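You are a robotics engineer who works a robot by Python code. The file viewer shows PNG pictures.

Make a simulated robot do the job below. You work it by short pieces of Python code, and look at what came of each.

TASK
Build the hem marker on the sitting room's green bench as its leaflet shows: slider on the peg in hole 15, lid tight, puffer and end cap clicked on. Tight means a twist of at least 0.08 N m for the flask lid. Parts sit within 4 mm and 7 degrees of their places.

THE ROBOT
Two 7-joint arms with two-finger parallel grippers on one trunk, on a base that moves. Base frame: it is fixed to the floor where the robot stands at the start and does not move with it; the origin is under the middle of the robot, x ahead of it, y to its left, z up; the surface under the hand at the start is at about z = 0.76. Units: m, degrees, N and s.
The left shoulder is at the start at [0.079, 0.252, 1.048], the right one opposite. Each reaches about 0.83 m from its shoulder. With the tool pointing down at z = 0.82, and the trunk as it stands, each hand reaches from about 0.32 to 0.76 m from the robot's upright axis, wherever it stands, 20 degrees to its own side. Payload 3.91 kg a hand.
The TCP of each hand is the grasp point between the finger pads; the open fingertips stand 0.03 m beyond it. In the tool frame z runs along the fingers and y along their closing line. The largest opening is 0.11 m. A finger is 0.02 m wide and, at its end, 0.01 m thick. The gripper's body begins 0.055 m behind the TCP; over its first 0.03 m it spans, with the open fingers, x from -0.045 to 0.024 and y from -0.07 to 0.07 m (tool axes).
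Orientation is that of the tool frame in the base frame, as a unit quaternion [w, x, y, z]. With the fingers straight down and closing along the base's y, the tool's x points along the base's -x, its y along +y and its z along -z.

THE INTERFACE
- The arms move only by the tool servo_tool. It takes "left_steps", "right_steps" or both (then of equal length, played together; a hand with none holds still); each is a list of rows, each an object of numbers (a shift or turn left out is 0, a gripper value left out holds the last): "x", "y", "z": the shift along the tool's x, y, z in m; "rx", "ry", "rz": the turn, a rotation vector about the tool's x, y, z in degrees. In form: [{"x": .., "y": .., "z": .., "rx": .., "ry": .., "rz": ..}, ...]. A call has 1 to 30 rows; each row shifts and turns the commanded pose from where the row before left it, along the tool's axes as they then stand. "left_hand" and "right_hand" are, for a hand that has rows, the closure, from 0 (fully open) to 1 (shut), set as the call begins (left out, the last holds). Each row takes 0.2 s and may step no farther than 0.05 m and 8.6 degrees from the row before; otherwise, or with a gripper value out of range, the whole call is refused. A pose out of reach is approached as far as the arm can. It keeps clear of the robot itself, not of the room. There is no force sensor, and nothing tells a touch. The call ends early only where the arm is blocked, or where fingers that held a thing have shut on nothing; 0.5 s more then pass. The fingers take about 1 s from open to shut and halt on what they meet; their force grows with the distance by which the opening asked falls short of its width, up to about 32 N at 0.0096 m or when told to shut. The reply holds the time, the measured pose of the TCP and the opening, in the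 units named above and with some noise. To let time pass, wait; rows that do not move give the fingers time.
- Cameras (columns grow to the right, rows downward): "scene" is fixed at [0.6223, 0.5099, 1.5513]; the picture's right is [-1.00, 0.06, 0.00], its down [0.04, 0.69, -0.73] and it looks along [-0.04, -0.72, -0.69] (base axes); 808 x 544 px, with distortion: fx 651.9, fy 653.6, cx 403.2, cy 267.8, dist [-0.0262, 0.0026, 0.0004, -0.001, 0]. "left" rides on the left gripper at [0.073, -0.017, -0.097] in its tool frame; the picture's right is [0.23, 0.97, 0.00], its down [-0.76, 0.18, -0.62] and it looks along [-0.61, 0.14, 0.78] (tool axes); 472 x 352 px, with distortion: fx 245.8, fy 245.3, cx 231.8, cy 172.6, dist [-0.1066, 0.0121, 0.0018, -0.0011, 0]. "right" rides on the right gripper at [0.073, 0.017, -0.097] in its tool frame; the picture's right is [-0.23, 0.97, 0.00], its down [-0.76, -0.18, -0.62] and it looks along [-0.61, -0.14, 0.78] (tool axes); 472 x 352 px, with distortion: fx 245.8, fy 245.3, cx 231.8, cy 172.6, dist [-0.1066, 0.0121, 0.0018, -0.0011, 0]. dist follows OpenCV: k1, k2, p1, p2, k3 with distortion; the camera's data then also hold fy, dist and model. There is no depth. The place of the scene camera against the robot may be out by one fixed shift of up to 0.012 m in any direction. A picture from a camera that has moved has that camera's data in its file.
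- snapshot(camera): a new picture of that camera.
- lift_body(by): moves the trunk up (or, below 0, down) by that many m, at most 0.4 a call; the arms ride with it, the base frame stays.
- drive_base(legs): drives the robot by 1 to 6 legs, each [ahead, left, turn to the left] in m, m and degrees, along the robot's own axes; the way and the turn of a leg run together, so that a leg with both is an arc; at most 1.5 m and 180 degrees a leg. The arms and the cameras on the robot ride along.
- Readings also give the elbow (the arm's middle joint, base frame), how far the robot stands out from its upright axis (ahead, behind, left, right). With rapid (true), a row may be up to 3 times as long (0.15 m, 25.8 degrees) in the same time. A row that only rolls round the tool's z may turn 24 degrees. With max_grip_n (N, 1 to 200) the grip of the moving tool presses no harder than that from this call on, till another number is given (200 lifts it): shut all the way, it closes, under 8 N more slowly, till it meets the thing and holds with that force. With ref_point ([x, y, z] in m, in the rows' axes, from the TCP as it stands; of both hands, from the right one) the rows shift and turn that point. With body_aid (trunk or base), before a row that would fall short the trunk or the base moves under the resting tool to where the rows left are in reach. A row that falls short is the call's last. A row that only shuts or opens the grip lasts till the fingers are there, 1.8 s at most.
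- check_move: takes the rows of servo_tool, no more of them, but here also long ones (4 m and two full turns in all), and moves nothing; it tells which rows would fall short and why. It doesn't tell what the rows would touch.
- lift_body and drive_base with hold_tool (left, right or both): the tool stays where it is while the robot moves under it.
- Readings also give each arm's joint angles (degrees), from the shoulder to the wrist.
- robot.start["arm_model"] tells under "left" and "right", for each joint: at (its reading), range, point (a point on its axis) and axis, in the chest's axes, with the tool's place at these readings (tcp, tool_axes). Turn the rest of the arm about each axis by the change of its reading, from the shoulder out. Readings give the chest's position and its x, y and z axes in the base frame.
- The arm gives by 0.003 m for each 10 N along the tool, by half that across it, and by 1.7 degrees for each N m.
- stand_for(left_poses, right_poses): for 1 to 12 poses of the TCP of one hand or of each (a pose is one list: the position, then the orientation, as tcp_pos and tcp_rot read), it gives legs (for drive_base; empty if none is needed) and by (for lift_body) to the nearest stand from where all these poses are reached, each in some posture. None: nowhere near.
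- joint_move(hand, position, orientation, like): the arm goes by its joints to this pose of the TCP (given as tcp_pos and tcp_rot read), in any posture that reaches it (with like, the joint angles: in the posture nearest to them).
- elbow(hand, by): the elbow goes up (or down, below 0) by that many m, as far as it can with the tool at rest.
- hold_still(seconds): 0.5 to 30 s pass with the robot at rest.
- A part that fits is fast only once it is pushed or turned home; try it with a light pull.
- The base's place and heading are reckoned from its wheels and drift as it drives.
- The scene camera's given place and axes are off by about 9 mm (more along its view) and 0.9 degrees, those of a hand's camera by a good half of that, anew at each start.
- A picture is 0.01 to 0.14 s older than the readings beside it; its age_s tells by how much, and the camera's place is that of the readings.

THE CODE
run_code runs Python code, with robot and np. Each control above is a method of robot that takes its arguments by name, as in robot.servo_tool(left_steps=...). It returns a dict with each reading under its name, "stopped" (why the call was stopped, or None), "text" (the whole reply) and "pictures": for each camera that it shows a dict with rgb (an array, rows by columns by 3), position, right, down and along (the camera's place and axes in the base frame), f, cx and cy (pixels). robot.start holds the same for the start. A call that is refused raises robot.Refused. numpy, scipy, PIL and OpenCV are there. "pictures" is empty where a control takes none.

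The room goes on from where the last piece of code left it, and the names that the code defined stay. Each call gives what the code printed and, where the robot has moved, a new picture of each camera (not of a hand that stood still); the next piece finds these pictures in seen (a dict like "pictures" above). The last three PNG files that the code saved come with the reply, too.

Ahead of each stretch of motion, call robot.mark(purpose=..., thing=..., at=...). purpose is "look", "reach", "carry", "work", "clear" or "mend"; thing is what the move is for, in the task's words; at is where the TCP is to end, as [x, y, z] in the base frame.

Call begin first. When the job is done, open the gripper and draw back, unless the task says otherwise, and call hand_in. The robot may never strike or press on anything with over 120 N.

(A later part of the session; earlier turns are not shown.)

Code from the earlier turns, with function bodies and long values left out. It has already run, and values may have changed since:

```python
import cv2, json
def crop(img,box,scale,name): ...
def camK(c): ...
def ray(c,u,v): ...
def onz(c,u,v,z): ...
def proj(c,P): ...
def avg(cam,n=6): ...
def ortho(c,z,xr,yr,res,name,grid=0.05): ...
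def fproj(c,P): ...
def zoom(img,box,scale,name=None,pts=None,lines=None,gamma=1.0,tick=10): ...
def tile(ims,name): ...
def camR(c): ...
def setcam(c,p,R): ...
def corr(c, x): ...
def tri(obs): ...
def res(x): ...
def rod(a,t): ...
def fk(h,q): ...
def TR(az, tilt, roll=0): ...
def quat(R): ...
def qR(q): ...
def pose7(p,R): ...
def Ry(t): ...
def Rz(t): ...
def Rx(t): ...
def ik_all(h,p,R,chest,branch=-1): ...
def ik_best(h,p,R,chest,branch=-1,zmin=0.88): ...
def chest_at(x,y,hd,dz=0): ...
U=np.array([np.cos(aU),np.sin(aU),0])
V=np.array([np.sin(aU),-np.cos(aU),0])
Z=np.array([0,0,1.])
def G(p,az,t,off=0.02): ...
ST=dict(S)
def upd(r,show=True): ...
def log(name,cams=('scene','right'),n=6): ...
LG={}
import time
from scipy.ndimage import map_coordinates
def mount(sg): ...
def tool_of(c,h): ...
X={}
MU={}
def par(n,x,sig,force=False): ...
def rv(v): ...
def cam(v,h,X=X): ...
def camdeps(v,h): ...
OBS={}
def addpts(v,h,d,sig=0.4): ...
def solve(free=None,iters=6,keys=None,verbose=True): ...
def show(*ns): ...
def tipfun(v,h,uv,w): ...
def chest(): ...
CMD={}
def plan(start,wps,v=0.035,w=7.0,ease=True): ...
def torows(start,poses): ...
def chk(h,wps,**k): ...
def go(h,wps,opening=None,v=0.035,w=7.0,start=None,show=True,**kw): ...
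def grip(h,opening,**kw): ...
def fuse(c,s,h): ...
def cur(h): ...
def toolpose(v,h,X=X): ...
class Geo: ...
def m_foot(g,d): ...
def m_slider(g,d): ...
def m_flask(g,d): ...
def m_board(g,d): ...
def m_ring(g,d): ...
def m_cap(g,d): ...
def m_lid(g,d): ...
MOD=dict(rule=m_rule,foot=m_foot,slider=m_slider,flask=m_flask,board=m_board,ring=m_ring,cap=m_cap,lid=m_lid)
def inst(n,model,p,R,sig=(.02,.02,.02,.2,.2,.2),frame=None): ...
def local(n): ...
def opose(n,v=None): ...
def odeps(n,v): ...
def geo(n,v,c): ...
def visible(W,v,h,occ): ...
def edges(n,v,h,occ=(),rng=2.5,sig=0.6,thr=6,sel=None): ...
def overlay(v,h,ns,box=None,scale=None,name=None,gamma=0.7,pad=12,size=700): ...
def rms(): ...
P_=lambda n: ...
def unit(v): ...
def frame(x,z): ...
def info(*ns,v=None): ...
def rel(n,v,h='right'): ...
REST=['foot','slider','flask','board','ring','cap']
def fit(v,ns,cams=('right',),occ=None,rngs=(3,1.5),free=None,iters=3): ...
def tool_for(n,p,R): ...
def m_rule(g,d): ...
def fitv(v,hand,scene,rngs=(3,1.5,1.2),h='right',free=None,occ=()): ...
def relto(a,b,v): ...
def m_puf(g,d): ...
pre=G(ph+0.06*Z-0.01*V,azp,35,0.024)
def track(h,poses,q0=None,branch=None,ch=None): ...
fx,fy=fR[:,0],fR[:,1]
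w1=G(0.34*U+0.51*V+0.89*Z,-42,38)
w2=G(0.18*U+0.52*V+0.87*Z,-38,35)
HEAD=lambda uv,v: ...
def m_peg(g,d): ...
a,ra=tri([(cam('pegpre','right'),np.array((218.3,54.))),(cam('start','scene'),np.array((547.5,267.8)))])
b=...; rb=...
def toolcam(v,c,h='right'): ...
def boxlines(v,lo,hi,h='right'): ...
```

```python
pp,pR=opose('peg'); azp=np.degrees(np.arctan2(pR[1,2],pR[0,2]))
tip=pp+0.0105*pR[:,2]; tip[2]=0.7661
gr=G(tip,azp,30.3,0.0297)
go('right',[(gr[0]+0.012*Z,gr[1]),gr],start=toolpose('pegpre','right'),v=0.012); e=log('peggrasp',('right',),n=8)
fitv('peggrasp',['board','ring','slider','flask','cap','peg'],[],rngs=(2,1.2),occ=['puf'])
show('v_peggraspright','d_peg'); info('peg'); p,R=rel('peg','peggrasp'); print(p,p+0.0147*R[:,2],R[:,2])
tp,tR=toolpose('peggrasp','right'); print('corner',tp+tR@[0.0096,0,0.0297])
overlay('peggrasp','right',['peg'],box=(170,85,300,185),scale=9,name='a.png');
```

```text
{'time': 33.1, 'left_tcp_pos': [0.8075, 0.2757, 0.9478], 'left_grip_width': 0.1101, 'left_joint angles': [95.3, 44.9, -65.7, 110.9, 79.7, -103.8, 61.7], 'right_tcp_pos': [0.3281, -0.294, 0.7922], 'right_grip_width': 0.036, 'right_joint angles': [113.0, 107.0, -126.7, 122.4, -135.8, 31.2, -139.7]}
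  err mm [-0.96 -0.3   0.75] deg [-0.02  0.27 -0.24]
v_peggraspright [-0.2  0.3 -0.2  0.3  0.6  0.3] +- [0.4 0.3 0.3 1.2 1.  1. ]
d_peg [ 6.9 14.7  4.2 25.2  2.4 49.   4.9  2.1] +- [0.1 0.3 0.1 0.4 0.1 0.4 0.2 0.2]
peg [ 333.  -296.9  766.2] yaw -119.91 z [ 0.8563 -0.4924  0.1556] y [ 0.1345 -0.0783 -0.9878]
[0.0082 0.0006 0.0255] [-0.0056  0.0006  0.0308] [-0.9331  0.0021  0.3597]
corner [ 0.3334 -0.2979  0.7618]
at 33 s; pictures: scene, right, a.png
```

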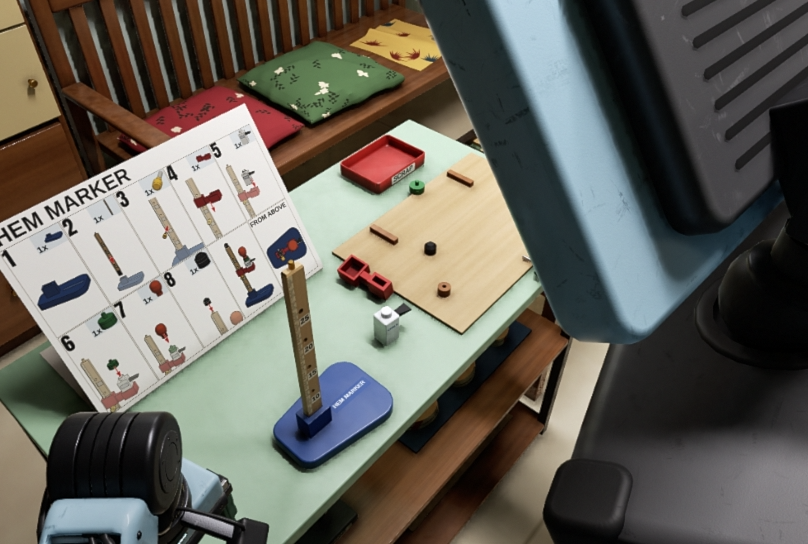

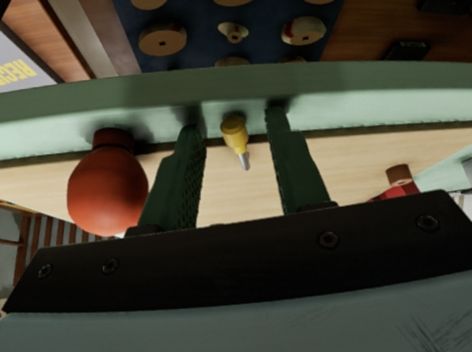

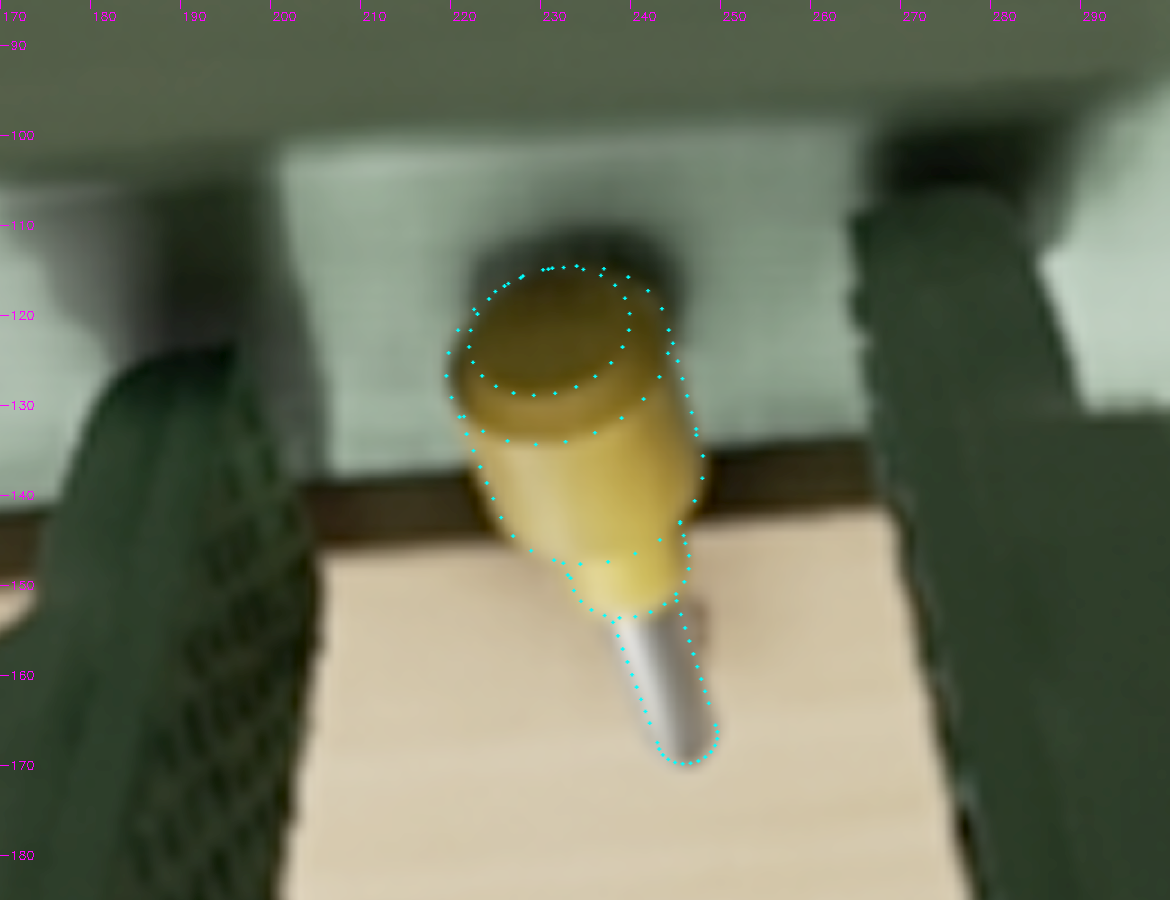

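```python
tp,tR=toolpose('peggrasp','right'); fwd=unit(np.r_[pR[:2,2],0])
g2=(tp-0.0013*Z+0.0013*fwd+0.0006*tR[:,1],tR)
go('right',[g2],start=(tp,tR),show=False)
grip('right',0,max_grip_n=20); e=log('pegheld',('right',),n=4)
h15=opose('ruleS')[0]+opose('ruleS')[1]@[0,-0.005,X['d_rule'][3]+0.05]
print(h15)
p,R=rel('peg','peggrasp'); inst('pegH','peg',p-tR.T@(g2[0]-tp),R,sig=(.001,.0004,.001,.03,.03,.03),frame='right'); camdeps('pegheld','right')
overlay('pegheld','right',['pegH'],box=(170,85,300,185),scale=9,name='a.png');
if 0.010<ST['right_grip_width']<0.015:
    robot.mark(purpose='carry',thing='peg to hole 15',at=list(map(float,G(h15-0.014*fy,-44.5,21,0.027)[0])))
    go('right',[(g2[0]+0.05*Z+0.005*V,tR)],v=0.02); e=log('peglift',('right',),n=8); camdeps('peglift','right')
    overlay('peglift','right',['pegH'],box=(170,85,300,185),scale=9,name='b.png');
```

```text
err mm [0.92 0.42 0.7 ] deg [ 0.01 -0.    0.04]
{'time': 34.9, 'left_tcp_pos': [0.8075, 0.2757, 0.9478], 'left_grip_width': 0.1101, 'left_joint angles': [95.3, 44.9, -65.7, 110.9, 79.7, -103.8, 61.7], 'right_tcp_pos': [0.3309, -0.2939, 0.7918], 'right_grip_width': 0.0127, 'right_joint angles': [113.1, 106.6, -126.8, 122.4, -136.0, 31.4, -139.3]}
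[0.714  0.0161 0.9093]
{'time': 36.1, 'left_tcp_pos': [0.8075, 0.2758, 0.9478], 'left_grip_width': 0.1101, 'left_joint angles': [95.3, 44.9, -65.7, 110.9, 79.7, -103.8, 61.7], 'right_tcp_pos': [0.3339, -0.2985, 0.8426], 'right_grip_width': 0.0127, 'right_joint angles': [109.5, 110.7, -114.4, 126.6, -124.3, 37.6, -148.4]}
  err mm [ 0.55 -0.98  0.73] deg [-0.02  0.04  0.05]
at 36 s; pictures: scene, right, a.png, b.png
```

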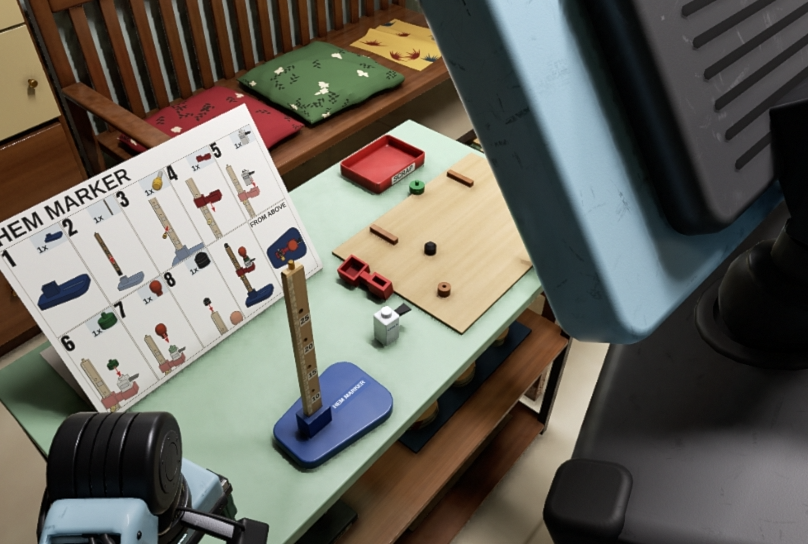

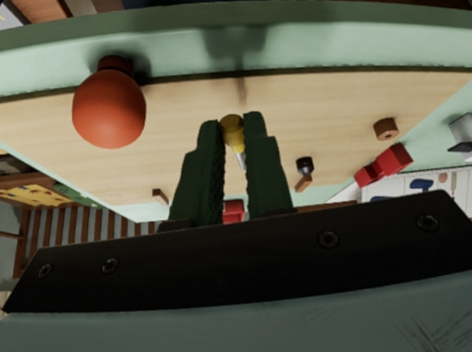

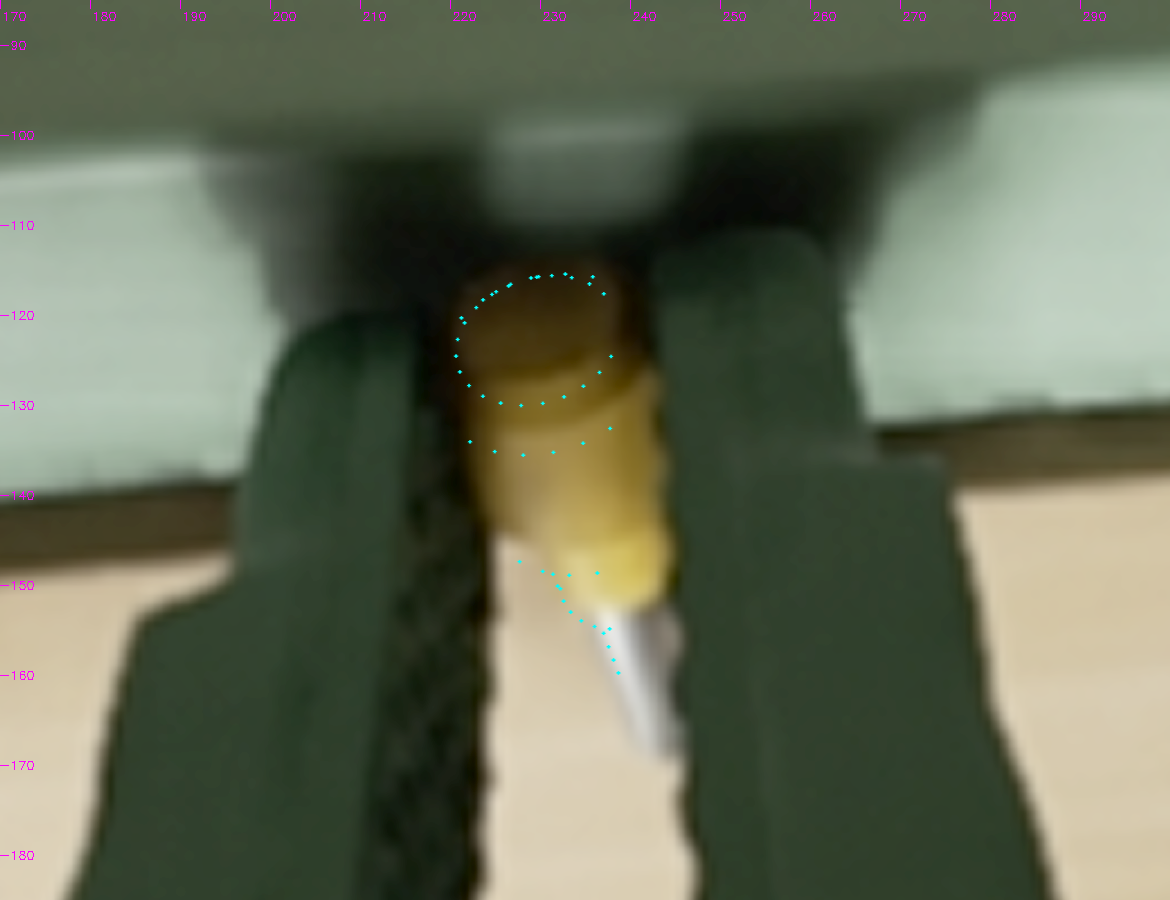

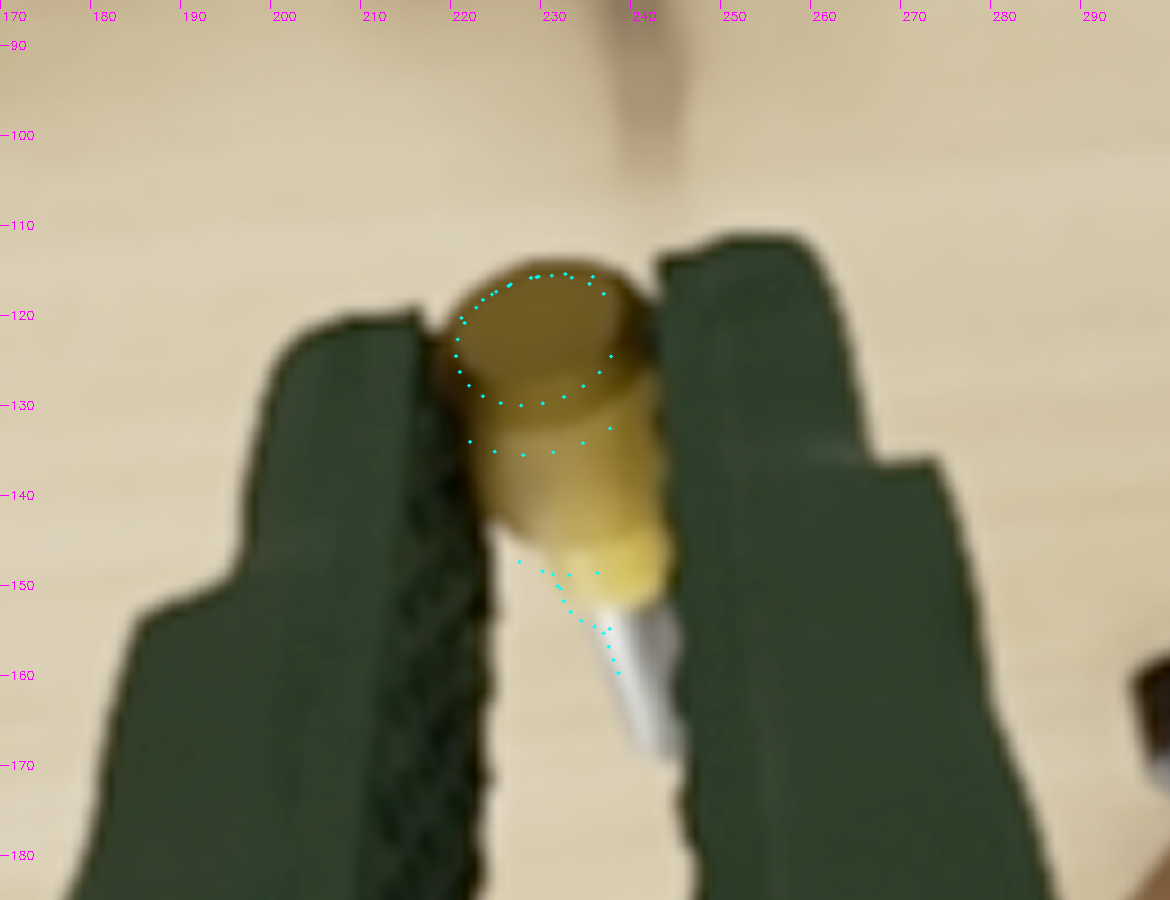

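```python
import inspect
FM=[-0.0002]
def visible(W,v,h,occ):
    c=cam(v,h); d=c['position']-W; L=np.linalg.norm(d,axis=1,keepdims=True); d/=L
    t=np.r_[np.arange(0.0006,0.03,0.0006),np.arange(0.03,0.3,0.002)]
    Q=W[:,None]+np.minimum(t[None,:],L-0.005)[...,None]*d[:,None]; ok=np.ones(len(W),bool)
    for o in occ:
        g,p,R=geo(o,v,c); q=(Q-p)@R
        for f in g.sol: ok&=f(q).min(1)>-0.00012
    for hh in('left','right'):
        s=LG[v]['st']
        p,R=toolpose(v,hh) if hh in LG[v] else (np.array(s[hh+'_tcp_pos']),qR(s[hh+'_tcp_rot']))
        q=(Q-p)@R; w=s[hh+'_grip_width']/2; x,y,z=q[...,0],np.abs(q[...,1]),q[...,2]
        ok&=~((np.abs(x)<0.0105+0.03*(0.03-z))&(y>w+FM[0])&(y<w+np.where(z>0.008,0.010,0.018))&(z<0.0307)&(z>-0.06)).any(1)
        ok&=~((np.abs(x)<0.025)&(y<0.072)&(z<-0.054)&(z>-0.085)).any(1)
        if hh!=h:
            ok&=~((np.abs(x)<0.025)&(y<0.072+(z+0.085)*1.1)&(z<-0.08)).any(1)
            ok&=~((x<0)&(x>-0.046)&(y<0.015)&(z<-0.058)&(z>-0.102)).any(1)
            ok&=~((np.hypot(x,y)<0.045)&(z<-0.11)&(z>-0.24)).any(1)
    uv=fproj(c,W); H_,W_=c['rgb'].shape[:2]; q=W-c['position']
    ok&=(uv[:,0]>3)&(uv[:,0]<W_-4)&(uv[:,1]>3)&(uv[:,1]<H_-4)&(q@c['along']>0.55*np.linalg.norm(q,axis=1))
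    if h=='scene' and v!='start': ok&=~HEAD(uv,v)
    return ok
fitv('pegheld',['board','ring','slider','flask','cap'],[],rngs=(2,1.2),occ=['puf','pegH'],free=['v_pegheldright'])
p,R=rel('peg','pegheld'); print(p,R[:,2]); show('v_pegheldright')
p[1]=0; z=R[:,2].copy(); z[1]=0
inst('pegH','peg',p,frame(R[:,0],z),sig=(.0005,.0004,.0005,.02,.015,.02),frame='right')
fitv('peglift',['board','ring','slider','flask','cap','pegH'],[],rngs=(2.5,1.5,1.2),occ=['puf'],free=['v_pegliftright','o_pegH'])
show('o_pegH'); p,R=local('pegH'); print(p,R[:,2],p+0.049*R[:,2])
overlay('peglift','right',['pegH'],box=(190,100,280,180),scale=10,name='a.png');
def pegpose(gap,dx=0,dz=0,n='pegH',rule='ruleS'):
    # tool pose that puts the pin's tip 'gap' before the face at hole 15
    rp,rR=opose(rule); h=rp+rR@[dx,-0.005-gap,X['d_rule'][3]+0.05+dz]; lp,lR=local(n)
    A=frame(np.array([0,1.,0]),lR[:,2]); B=frame(-rR[:,0],rR[:,1]); tR=B@A.T
    return h-tR@(lp+X['d_peg'][5]*lR[:,2]),tR
app=pegpose(0.012,0,0.028)
w1=G(0.20*U+0.50*V+0.87*Z,-36,27); w2=G(0.40*U+0.455*V+0.925*Z,-43,23)
chk('right',[w1,w2,app,pegpose(0.003),pegpose(-0.024)]); print(app[0]@U,app[0]@V)
```

```text
[ 0.0099 -0.0006  0.0241] [-0.9332  0.0018  0.3594]
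v_pegheldright [ 0.2 -0.2  0.3 -0.3  0.8 -0.2] +- [0.4 0.3 0.2 1.  0.8 1.1]
o_pegH [-0.1  0.1  0.1  3.9 10.5 10.3] +- [ 0.3  0.1  0.4 18.7  9.6  8.6]
[0.0098 0.0001 0.0242] [-0.9293 -0.011   0.3691] [-0.0357 -0.0004  0.0423]
18 rows: every row is in reach
0.5007466350373735 0.4493937592449953
at 36 s; pictures: scene, a.png
```

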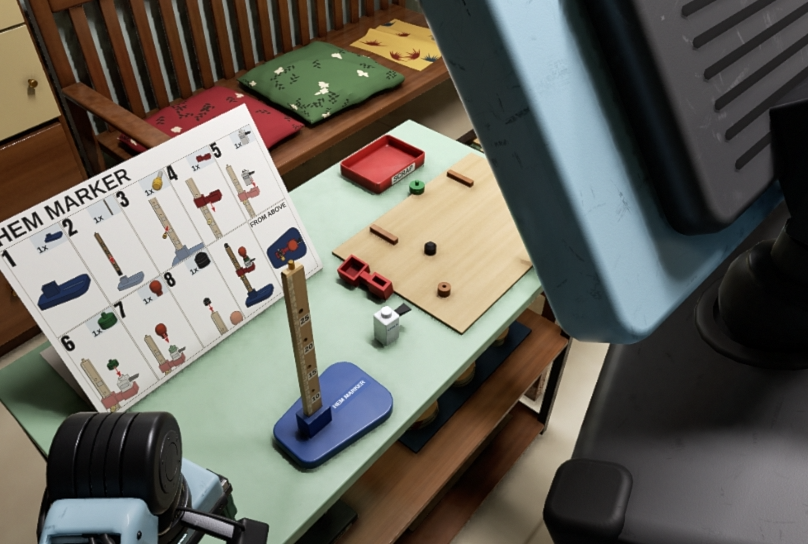

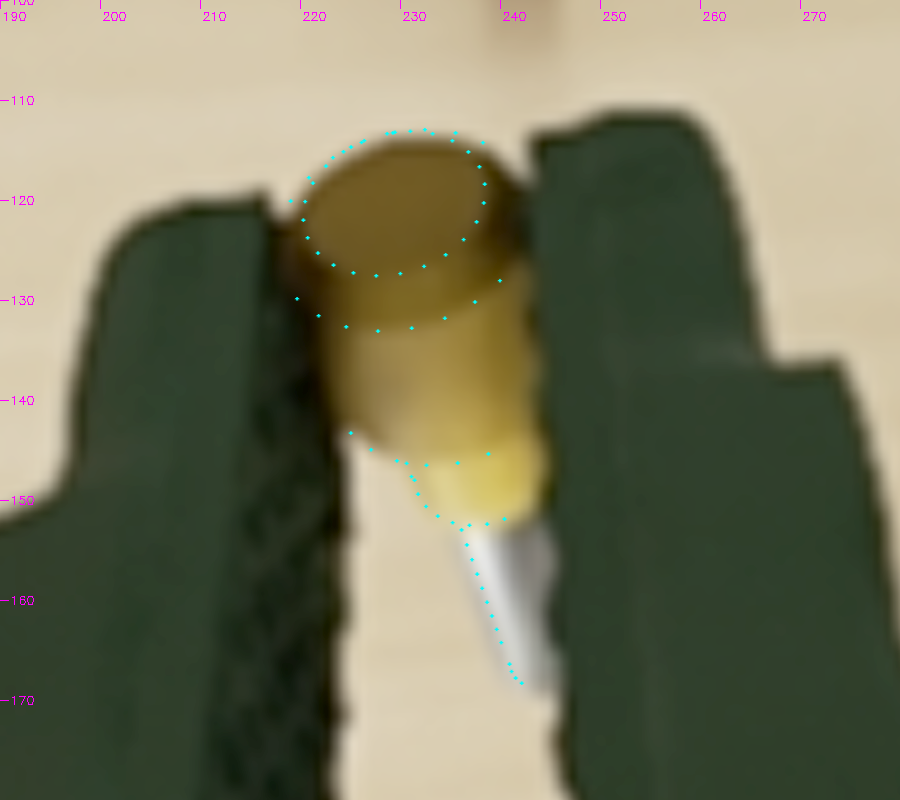

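```python
app=pegpose(0.014,0.036,0.004)
w1=G(0.19*U+0.49*V+0.88*Z,-36,27); w2=G(0.36*U+0.46*V+0.92*Z,-42,23)
go('right',[w1,w2,app]); e=log('pegapp',n=10)
camdeps('pegapp','right')
overlay('pegapp','right',['ruleS','pegH']+REST,box=(0,0,472,260),scale=3,name='a.png');
overlay('pegapp','scene',['ruleS','pegH','foot'],box=(270,300,400,450),scale=7,name='b.png');
```

```text
{'time': 39.6, 'left_tcp_pos': [0.8073, 0.2756, 0.9479], 'left_grip_width': 0.1101, 'left_joint angles': [95.4, 44.9, -65.7, 111.0, 79.7, -103.9, 61.7], 'right_tcp_pos': [0.6426, 0.0346, 0.9411], 'right_grip_width': 0.0127, 'right_joint angles': [118.0, 24.2, -97.8, 120.2, -112.0, 90.4, -68.5]}
  err mm [-1.77  0.9   0.79] deg [ 0.14 -0.32  0.43]
at 40 s; pictures: scene, right, a.png, b.png
```

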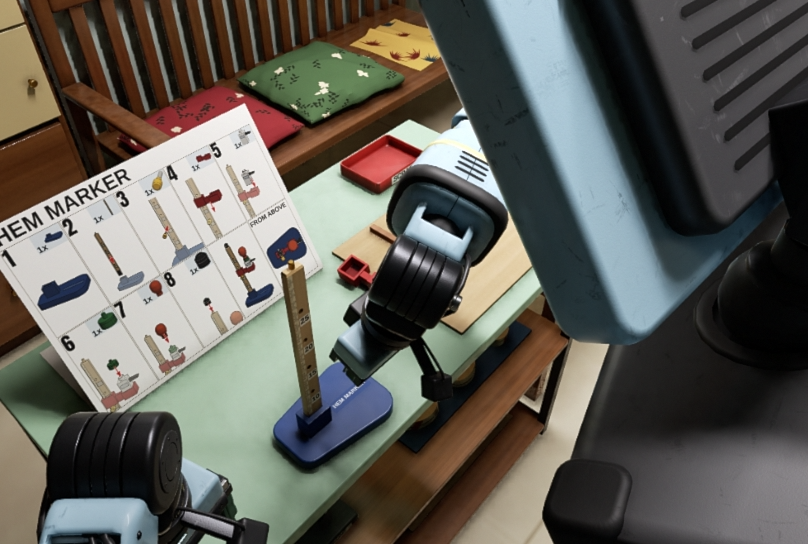

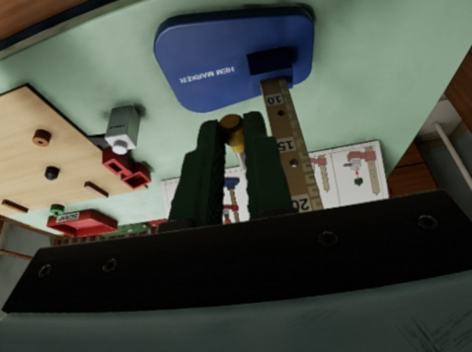

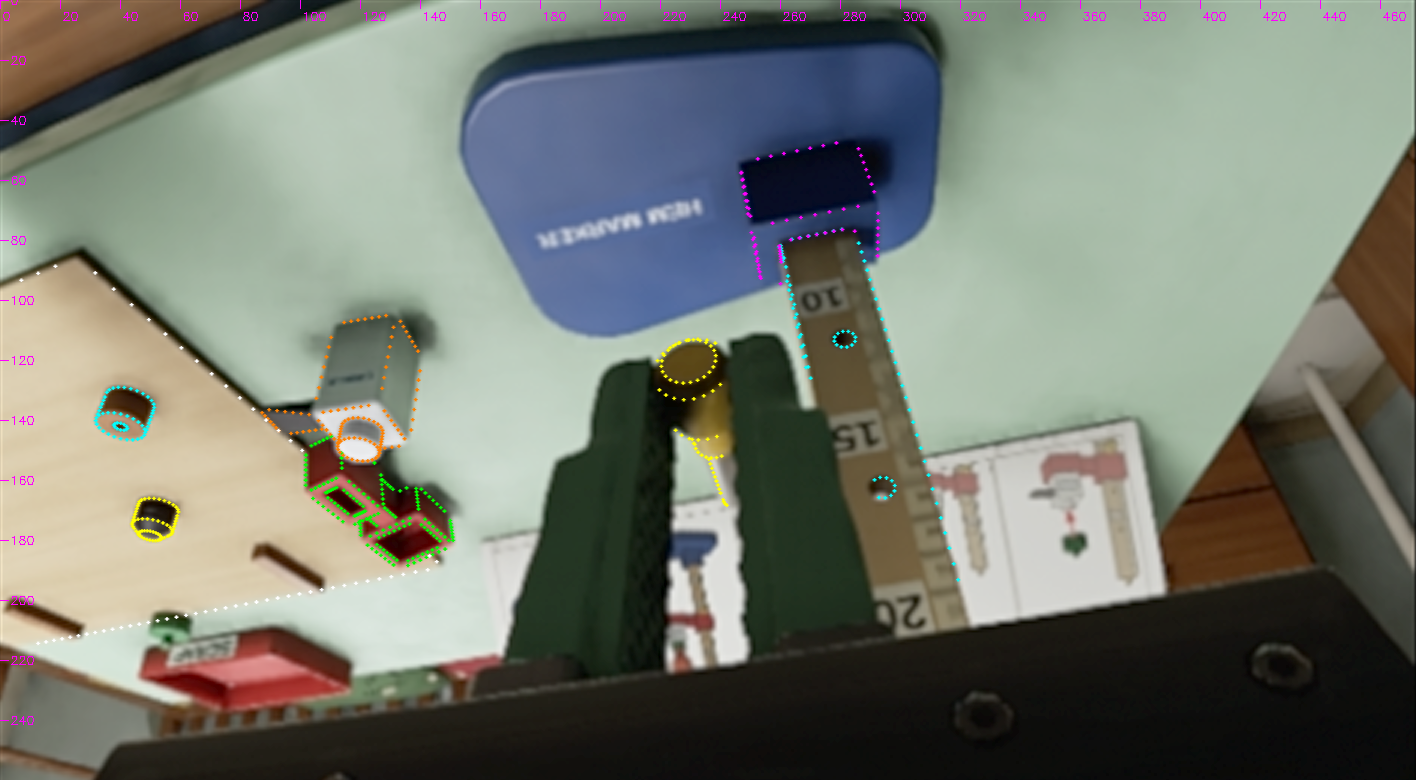

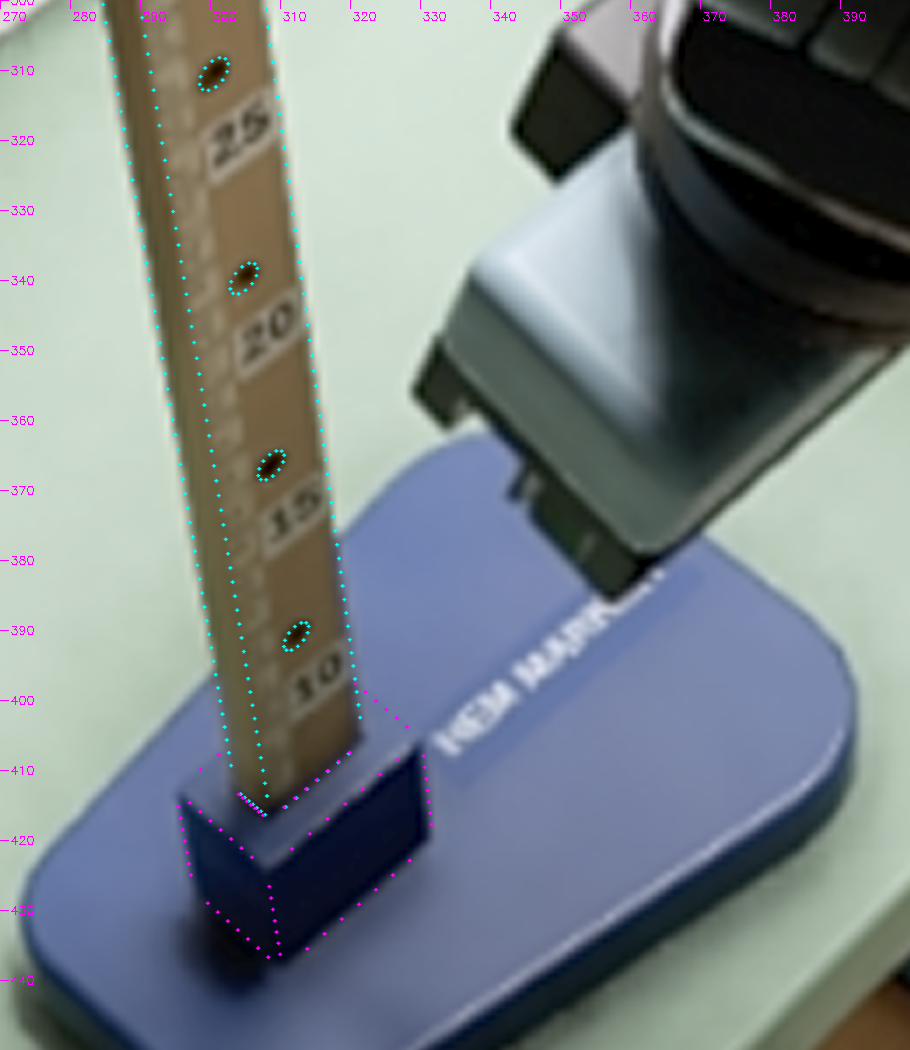

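```python
for k in [k for k in OBS if k[0]=='e' and k[2] in('rulein1','rulein2','rulein3','rulepull')]: del OBS[k]
t0=time.time()
fitv('pegapp',REST+['ruleS'],['ruleS','foot'],rngs=(2,1.2),occ=['pegH']); print(time.time()-t0)
show('v_pegappright','d_rule','o_pegH','right'); relto('ruleS','foot',None)
def pegrel(v,n='pegH',rule='ruleS'):
    p,R=opose(n,v); rp,rR=opose(rule); t=rR.T@(p+X['d_peg'][5]*R[:,2]-rp)-[0,-0.005,X['d_rule'][3]+0.05]; print('tip rel hole',np.round(t*1000,2),'axis',rR.T@R[:,2])
pegrel('pegapp')
a=overlay('pegapp','right',['ruleS','pegH'],box=(215,95,325,185),scale=7,gamma=.55)
go('right',[pegpose(0.007,0.006),pegpose(0.0025)],start=toolpose('pegapp','right'),v=0.012); e=log('pegover',n=10)
fitv('pegover',REST+['ruleS'],[],rngs=(2,1.2),occ=['pegH'],free=['v_pegoverright']); pegrel('pegover')
tile([a,overlay('pegover','right',['ruleS','pegH'],box=(205,125,275,195),scale=9,gamma=.5)],'a.png')
zoom(e['right']['rgb'],(220,140,260,185),20,'b.png',gamma=.5);
```

```text
5.378443002700806
v_pegappright [ 0.2 -0.1  0.1 -0.3 -0.4 -0.5] +- [0.3 0.2 0.3 0.8 1.1 0.8]
d_rule [ 23.7  10.   33.5  79.    3.  291.6   2.7   9. ] +- [0.1 0.1 0.1 0.2 0.  0.3 0.1 0.2]
o_pegH [-0.1  0.1  0.1  3.7  7.4  9.7] +- [ 0.3  0.2  0.4 18.7 10.6  8.7]
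right [ -0.1   2.3   5.7 -12.3  -5.2  -2.6] +- [0.2 0.3 0.4 0.8 0.7 0.7]
ruleS in foot [ -0.02  -0.27 -33.5 ] deg [-0.36  0.08  0.49]
tip rel hole [ 35.86 -15.77   5.31] axis [-0.0042  1.      0.0068]
{'time': 41.1, 'left_tcp_pos': [0.8074, 0.2757, 0.9478], 'left_grip_width': 0.1101, 'left_joint angles': [95.4, 44.9, -65.7, 111.0, 79.7, -103.9, 61.7], 'right_tcp_pos': [0.677, 0.05, 0.935], 'right_grip_width': 0.0128, 'right_joint angles': [117.2, 18.5, -97.5, 111.5, -111.4, 89.8, -70.8]}
  err mm [ 0.12 -1.48 -0.18] deg [-0.02  0.13 -0.3 ]
tip rel hole [ 0.89 -1.84 -0.24] axis [ 0.0053  1.     -0.0016]
at 41 s; pictures: scene, right, a.png, b.png
```

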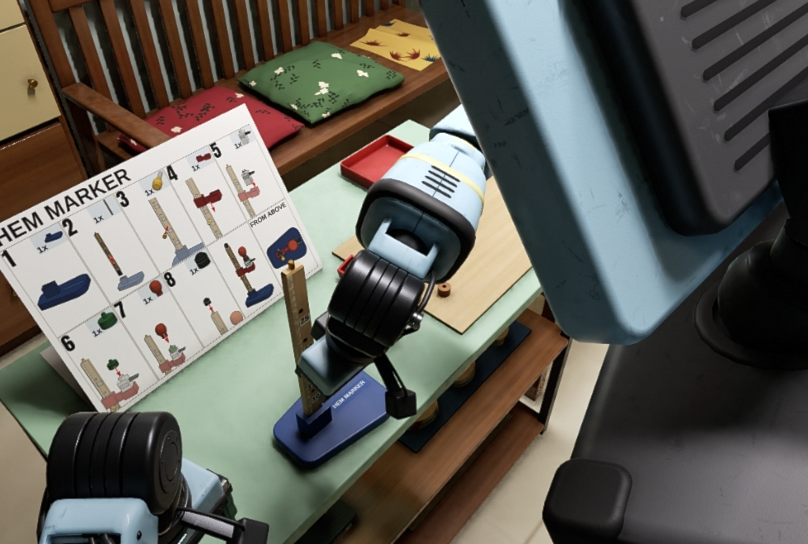

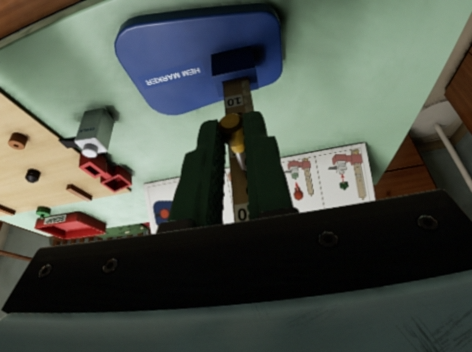

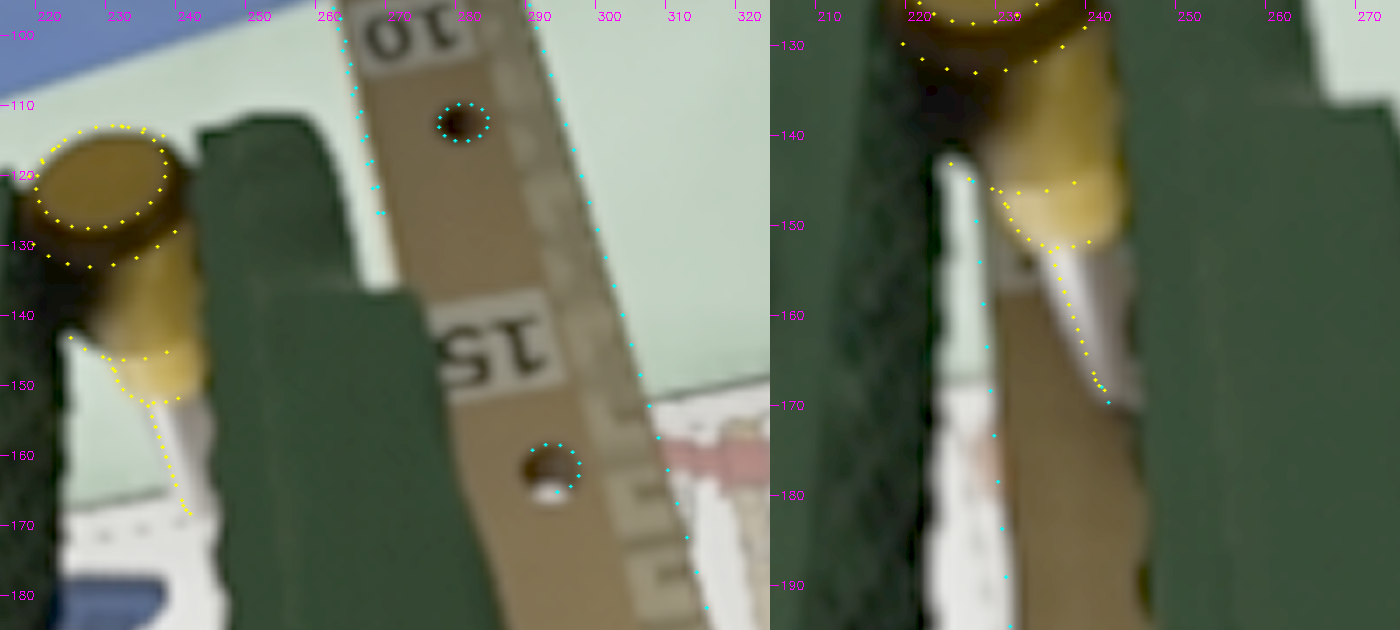

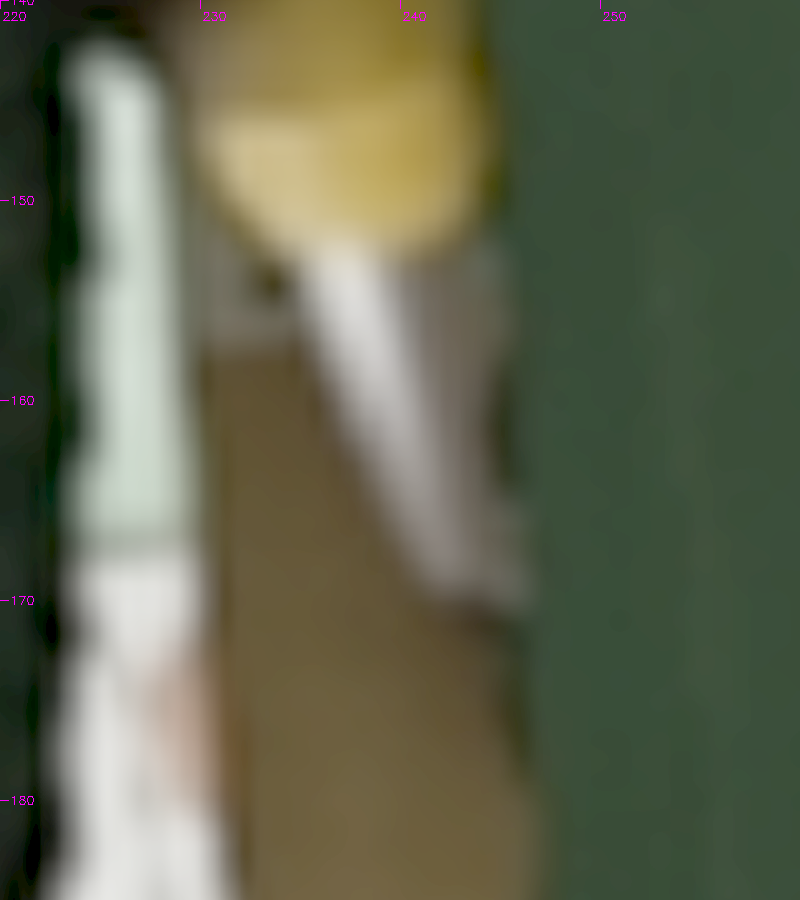

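```python
def prof(v,W,h='right'):
    uv=fproj(cam(v,h),W); im=LG[v][h]['rgb'].astype(float)
    return np.stack([map_coordinates(im[...,k],[uv[:,1],uv[:,0]],order=3) for k in range(3)],-1)
def plane(v,o,ex,ey,xr,yr,res=0.00005,h='right',gamma=.6,grid=0.002):
    xs=np.arange(*xr,res); ys=np.arange(*yr,res); A,B=np.meshgrid(xs,ys); W=o+A.ravel()[:,None]*ex+B.ravel()[:,None]*ey
    uv=fproj(cam(v,h),W).astype(np.float32); im=cv2.remap(LG[v][h]['rgb'],uv[:,0].reshape(A.shape),uv[:,1].reshape(A.shape),cv2.INTER_CUBIC)
    im=(255*(im/255.)**gamma).astype(np.uint8)
    for x in np.arange(np.ceil(xr[0]/grid),xr[1]/grid):
        for y in np.arange(np.ceil(yr[0]/grid),yr[1]/grid):
            cv2.circle(im,(int(round((x*grid-xr[0])/res)),int(round((y*grid-yr[0])/res))),2 if x==0 or y==0 else 1,(255,0,255) if x==0 or y==0 else (0,255,255),-1)
    return im
ims=[]
for v,n in(('pegpre','peg'),('peggrasp','peg'),('peglift','pegH'),('pegover','pegH')):
    p,R=opose(n,v); c=cam(v,'right'); lat=unit(np.cross(R[:,2],p-c['position'])); lat*=np.sign(lat@c['right'])
    ims.append(plane(v,p+0.049*R[:,2],lat,R[:,2],(-.009,.009),(-.055,.012),res=0.00006))
    ys=np.arange(-4.5,4.6,0.5)*1e-3
    for s in(0.038,0.047):
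        q=np.mean([prof(v,p+(s+d)*R[:,2]+ys[:,None]*lat) for d in(-.002,0,.002)],0)
        print(v,s,'\n G',q[:,1].round().astype(int),'\n R-B',(q[:,0]-q[:,2]).round().astype(int))
print(ys*1000)
tile(ims,'a.png')
rp,rR=opose('ruleS'); h15=rp+rR@[0,-0.005,X['d_rule'][3]+0.05]
tile([plane(v,h15,-rR[:,0],rR[:,2],(-.016,.016),(-.02,.016),gamma=.5) for v in('pegapp','pegover')],'b.png')
```

```text
pegpre 0.038 
 G [163 160 155 152 165 192 207 193 159 123  96  82  82  90 102 111 114 121 132] 
 R-B [54 51 44 34 23 12  5  3  5  8 14 21 29 37 44 50 54 56 58]
pegpre 0.047 
 G [178 177 173 169 172 183 187 172 143 116  98  90  93 107 131 156 171 176 175] 
 R-B [50 47 42 34 26 18 12 10 11 15 20 27 34 41 47 52 54 55 56]
peggrasp 0.038 
 G [168 168 167 166 179 198 197 171 140 114  96  86  86  92 102 111 121 138 151] 
 R-B [52 48 41 30 19 10  6  6  9 12 16 20 26 33 41 47 52 55 57]
peggrasp 0.047 
 G [183 182 178 172 173 176 165 141 118 103  96  96 103 118 141 165 178 180 179] 
 R-B [45 43 38 30 22 15 12 12 14 17 20 25 30 36 41 46 48 50 51]
peglift 0.038 
 G [185 184 178 173 186 207 205 175 141 116 101  94  91  83  66  45  33  32  33] 
 R-B [52 48 40 28 15  6  2  3  5  8 10 12 12 12 10  7  5  4  3]
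peglift 0.047 
 G [186 185 179 173 180 192 185 164 141 119  90  56  34  30  32  33  33  34  34] 
 R-B [51 47 39 29 18 11  7  8  9 10  9  7  5  4  3  2  3  3  2]
pegover 0.038 
 G [ 23  28  52  93 130 150 143 107  71  51  43  38  34  31  27  24  22  23  23] 
 R-B [22 19 15 12  9  7  7  9 12 14 16 16 14 12  8  5  2  1  1]
pegover 0.047 
 G [27 27 34 50 70 81 76 60 47 38 29 20 18 21 23 24 24 24 23] 
 R-B [25 23 20 17 14 13 13 13 14 12 10  7  3  1  1  1  0  0  0]
[-4.5 -4.  -3.5 -3.  -2.5 -2.  -1.5 -1.  -0.5  0.   0.5  1.   1.5  2.   2.5  3.   3.5  4.   4.5]
at 41 s; pictures: a.png, b.png
```

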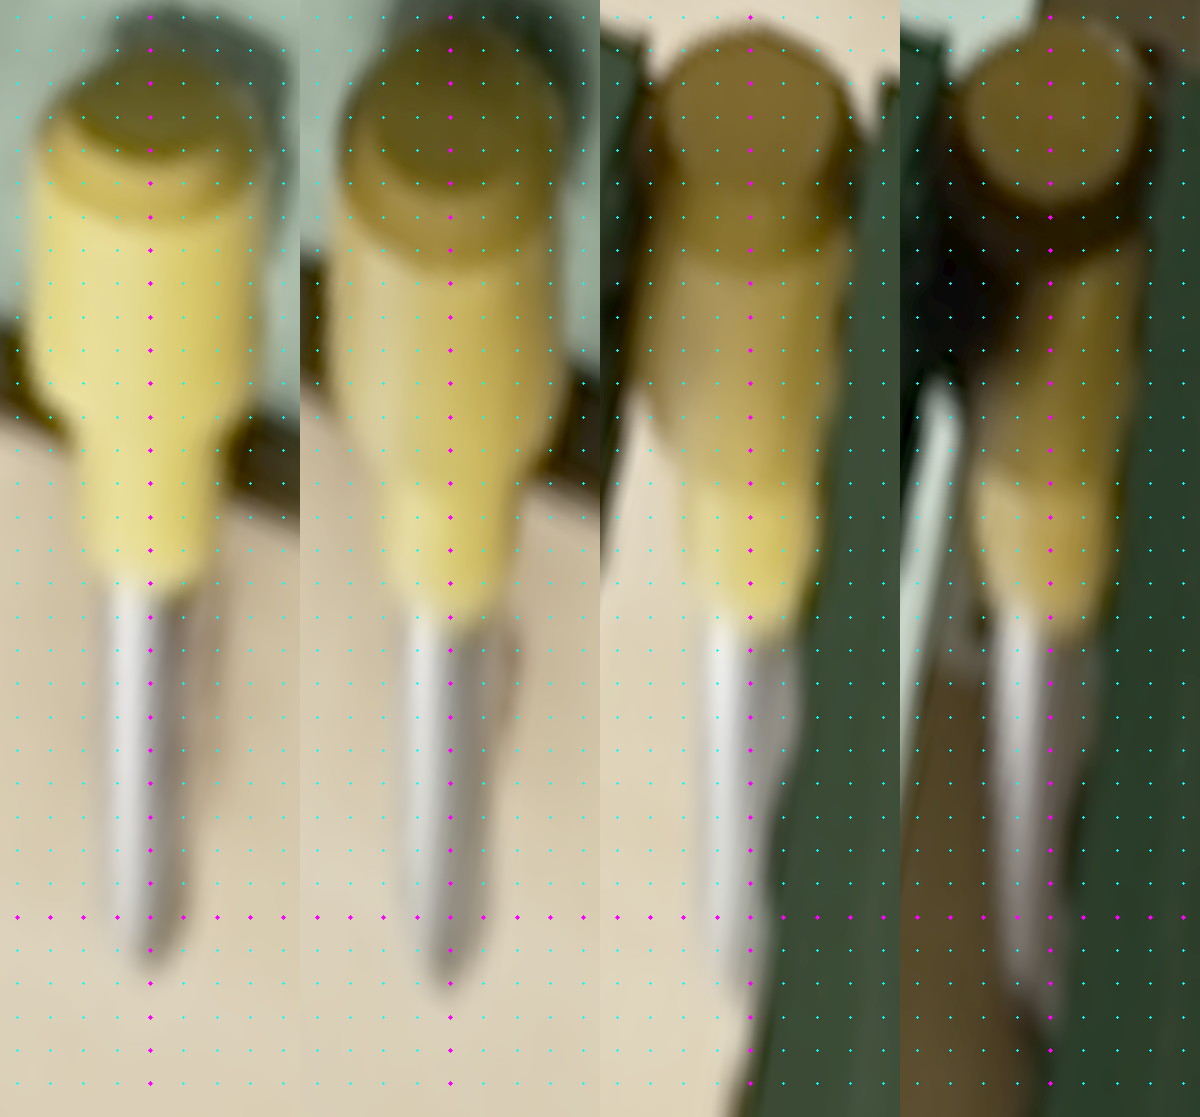

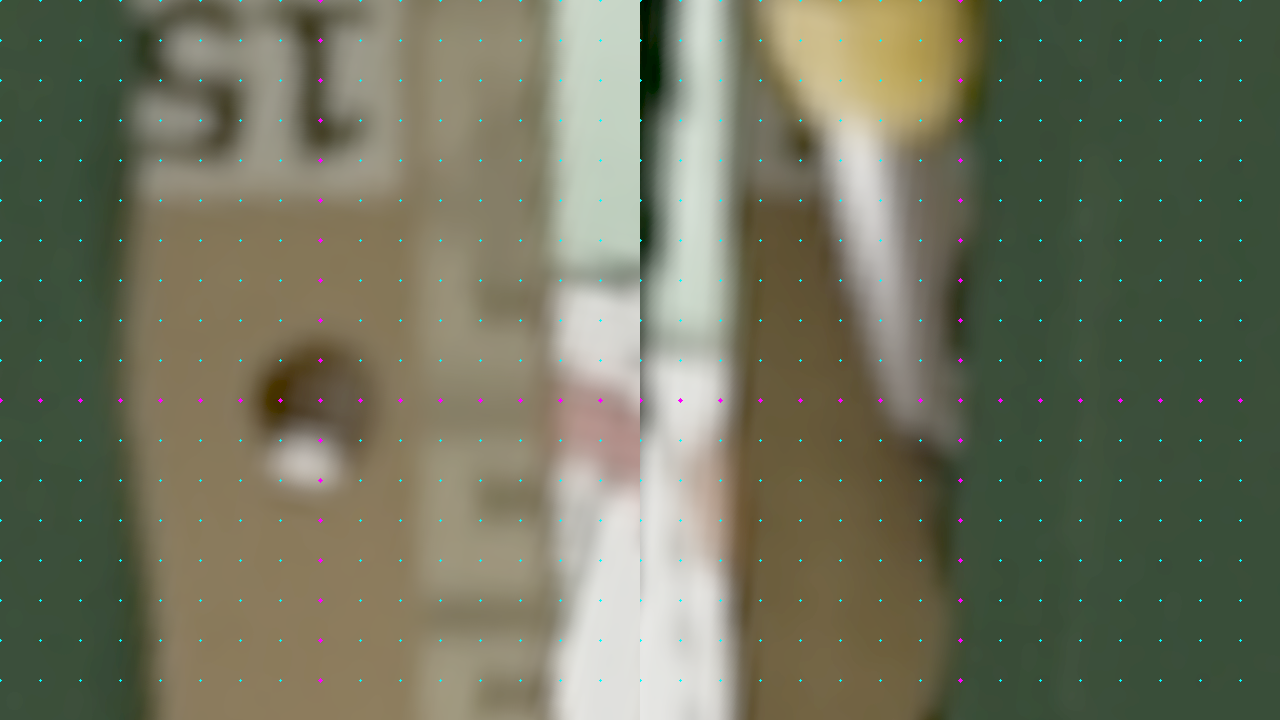

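```python
def nudge(h,d,rot=None,**k):
    p,R=CMD[h]; return go(h,[(p+np.array(d),R if rot is None else rot@R)],**k)
robot.mark(purpose='work',thing='push the peg into hole 15',at=list(map(float,pegpose(-0.024)[0])))
nudge('right',rR@[-0.0011,0.0005,0.0004],show=False); e=log('pegover2',n=10)
fitv('pegover2',REST+['ruleS'],[],rngs=(2,1.2),occ=['pegH'],free=['v_pegover2right']); pegrel('pegover2')
def rulemove(v,name='ruleT'):
    p,R=opose('ruleS'); inst(name,'rule',p,R,sig=(.001,.001,.0003,.02,.02,.02))
    for rng in(3,1.5,1.2): edges(name,v,'scene',rng=rng,sel=lambda P:P[:,2]>0.2); solve(free=['o_'+name],iters=2)
    c=cam(v,'scene'); a=opose(name); print('rule top px shift',fproj(c,a[0]+0.29*a[1][:,2])-fproj(c,p+0.29*R[:,2])); OBS.pop(('e',name,v,'scene'))
rulemove('pegover2')
tile([plane(v,h15,-rR[:,0],rR[:,2],(-.016,.016),(-.02,.016),gamma=.5) for v in('pegover','pegover2')],'b.png')
```

```text
err mm [ 0.35 -1.68 -1.02] deg [ 0.01  0.11 -0.25]
tip rel hole [-0.12 -0.96 -0.19] axis [ 0.0053  1.     -0.0011]
rule top px shift [[-0.0049  0.026 ]]
at 42 s; pictures: scene, b.png
```

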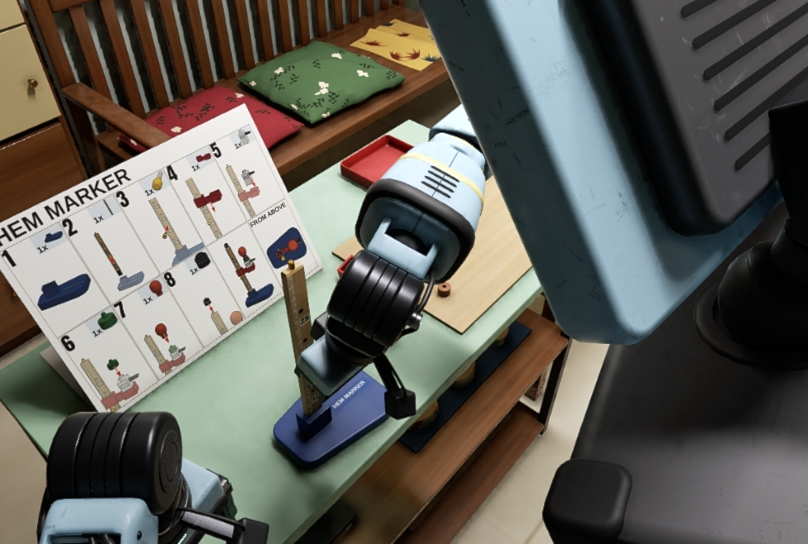

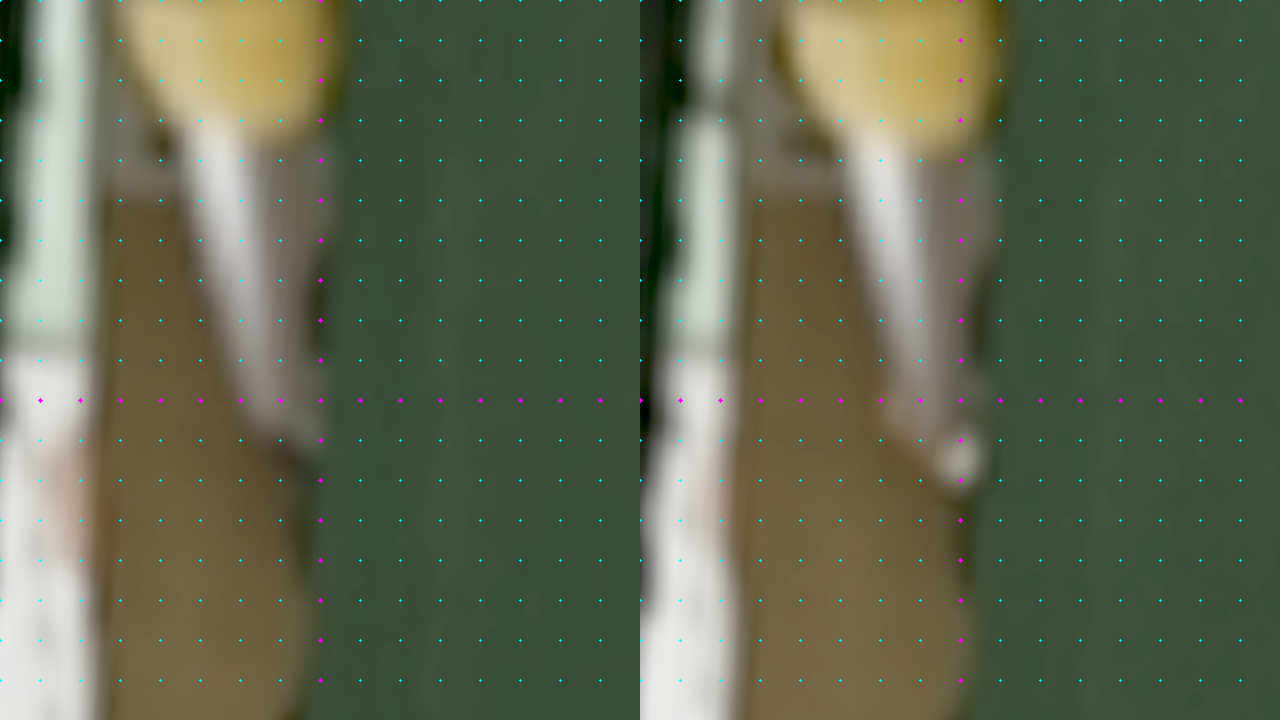

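```python
p,R=CMD['right']
go('right',[(p+rR@[0,0.001,0.0003],R),(p+rR@[0,0.006,0.0003],R)],v=0.002,show=False); e=log('pegin1',n=8)
fitv('pegin1',REST,[],rngs=(2,1.2),occ=['pegH','ruleS'],free=['v_pegin1right']); pegrel('pegin1'); rulemove('pegin1')
tile([zoom(LG[v]['right']['rgb'],(210,105,260,180),12,gamma=.5) for v in('pegover2','pegin1')],'b.png')
```

```text
err mm [-0.37  0.34 -0.66] deg [ 0.22  0.49 -0.3 ]
tip rel hole [-0.69  3.46  0.4 ] axis [ 0.0059  1.     -0.0079]
rule top px shift [[-0.7492 -0.2866]]
at 43 s; pictures: scene, right, b.png
```

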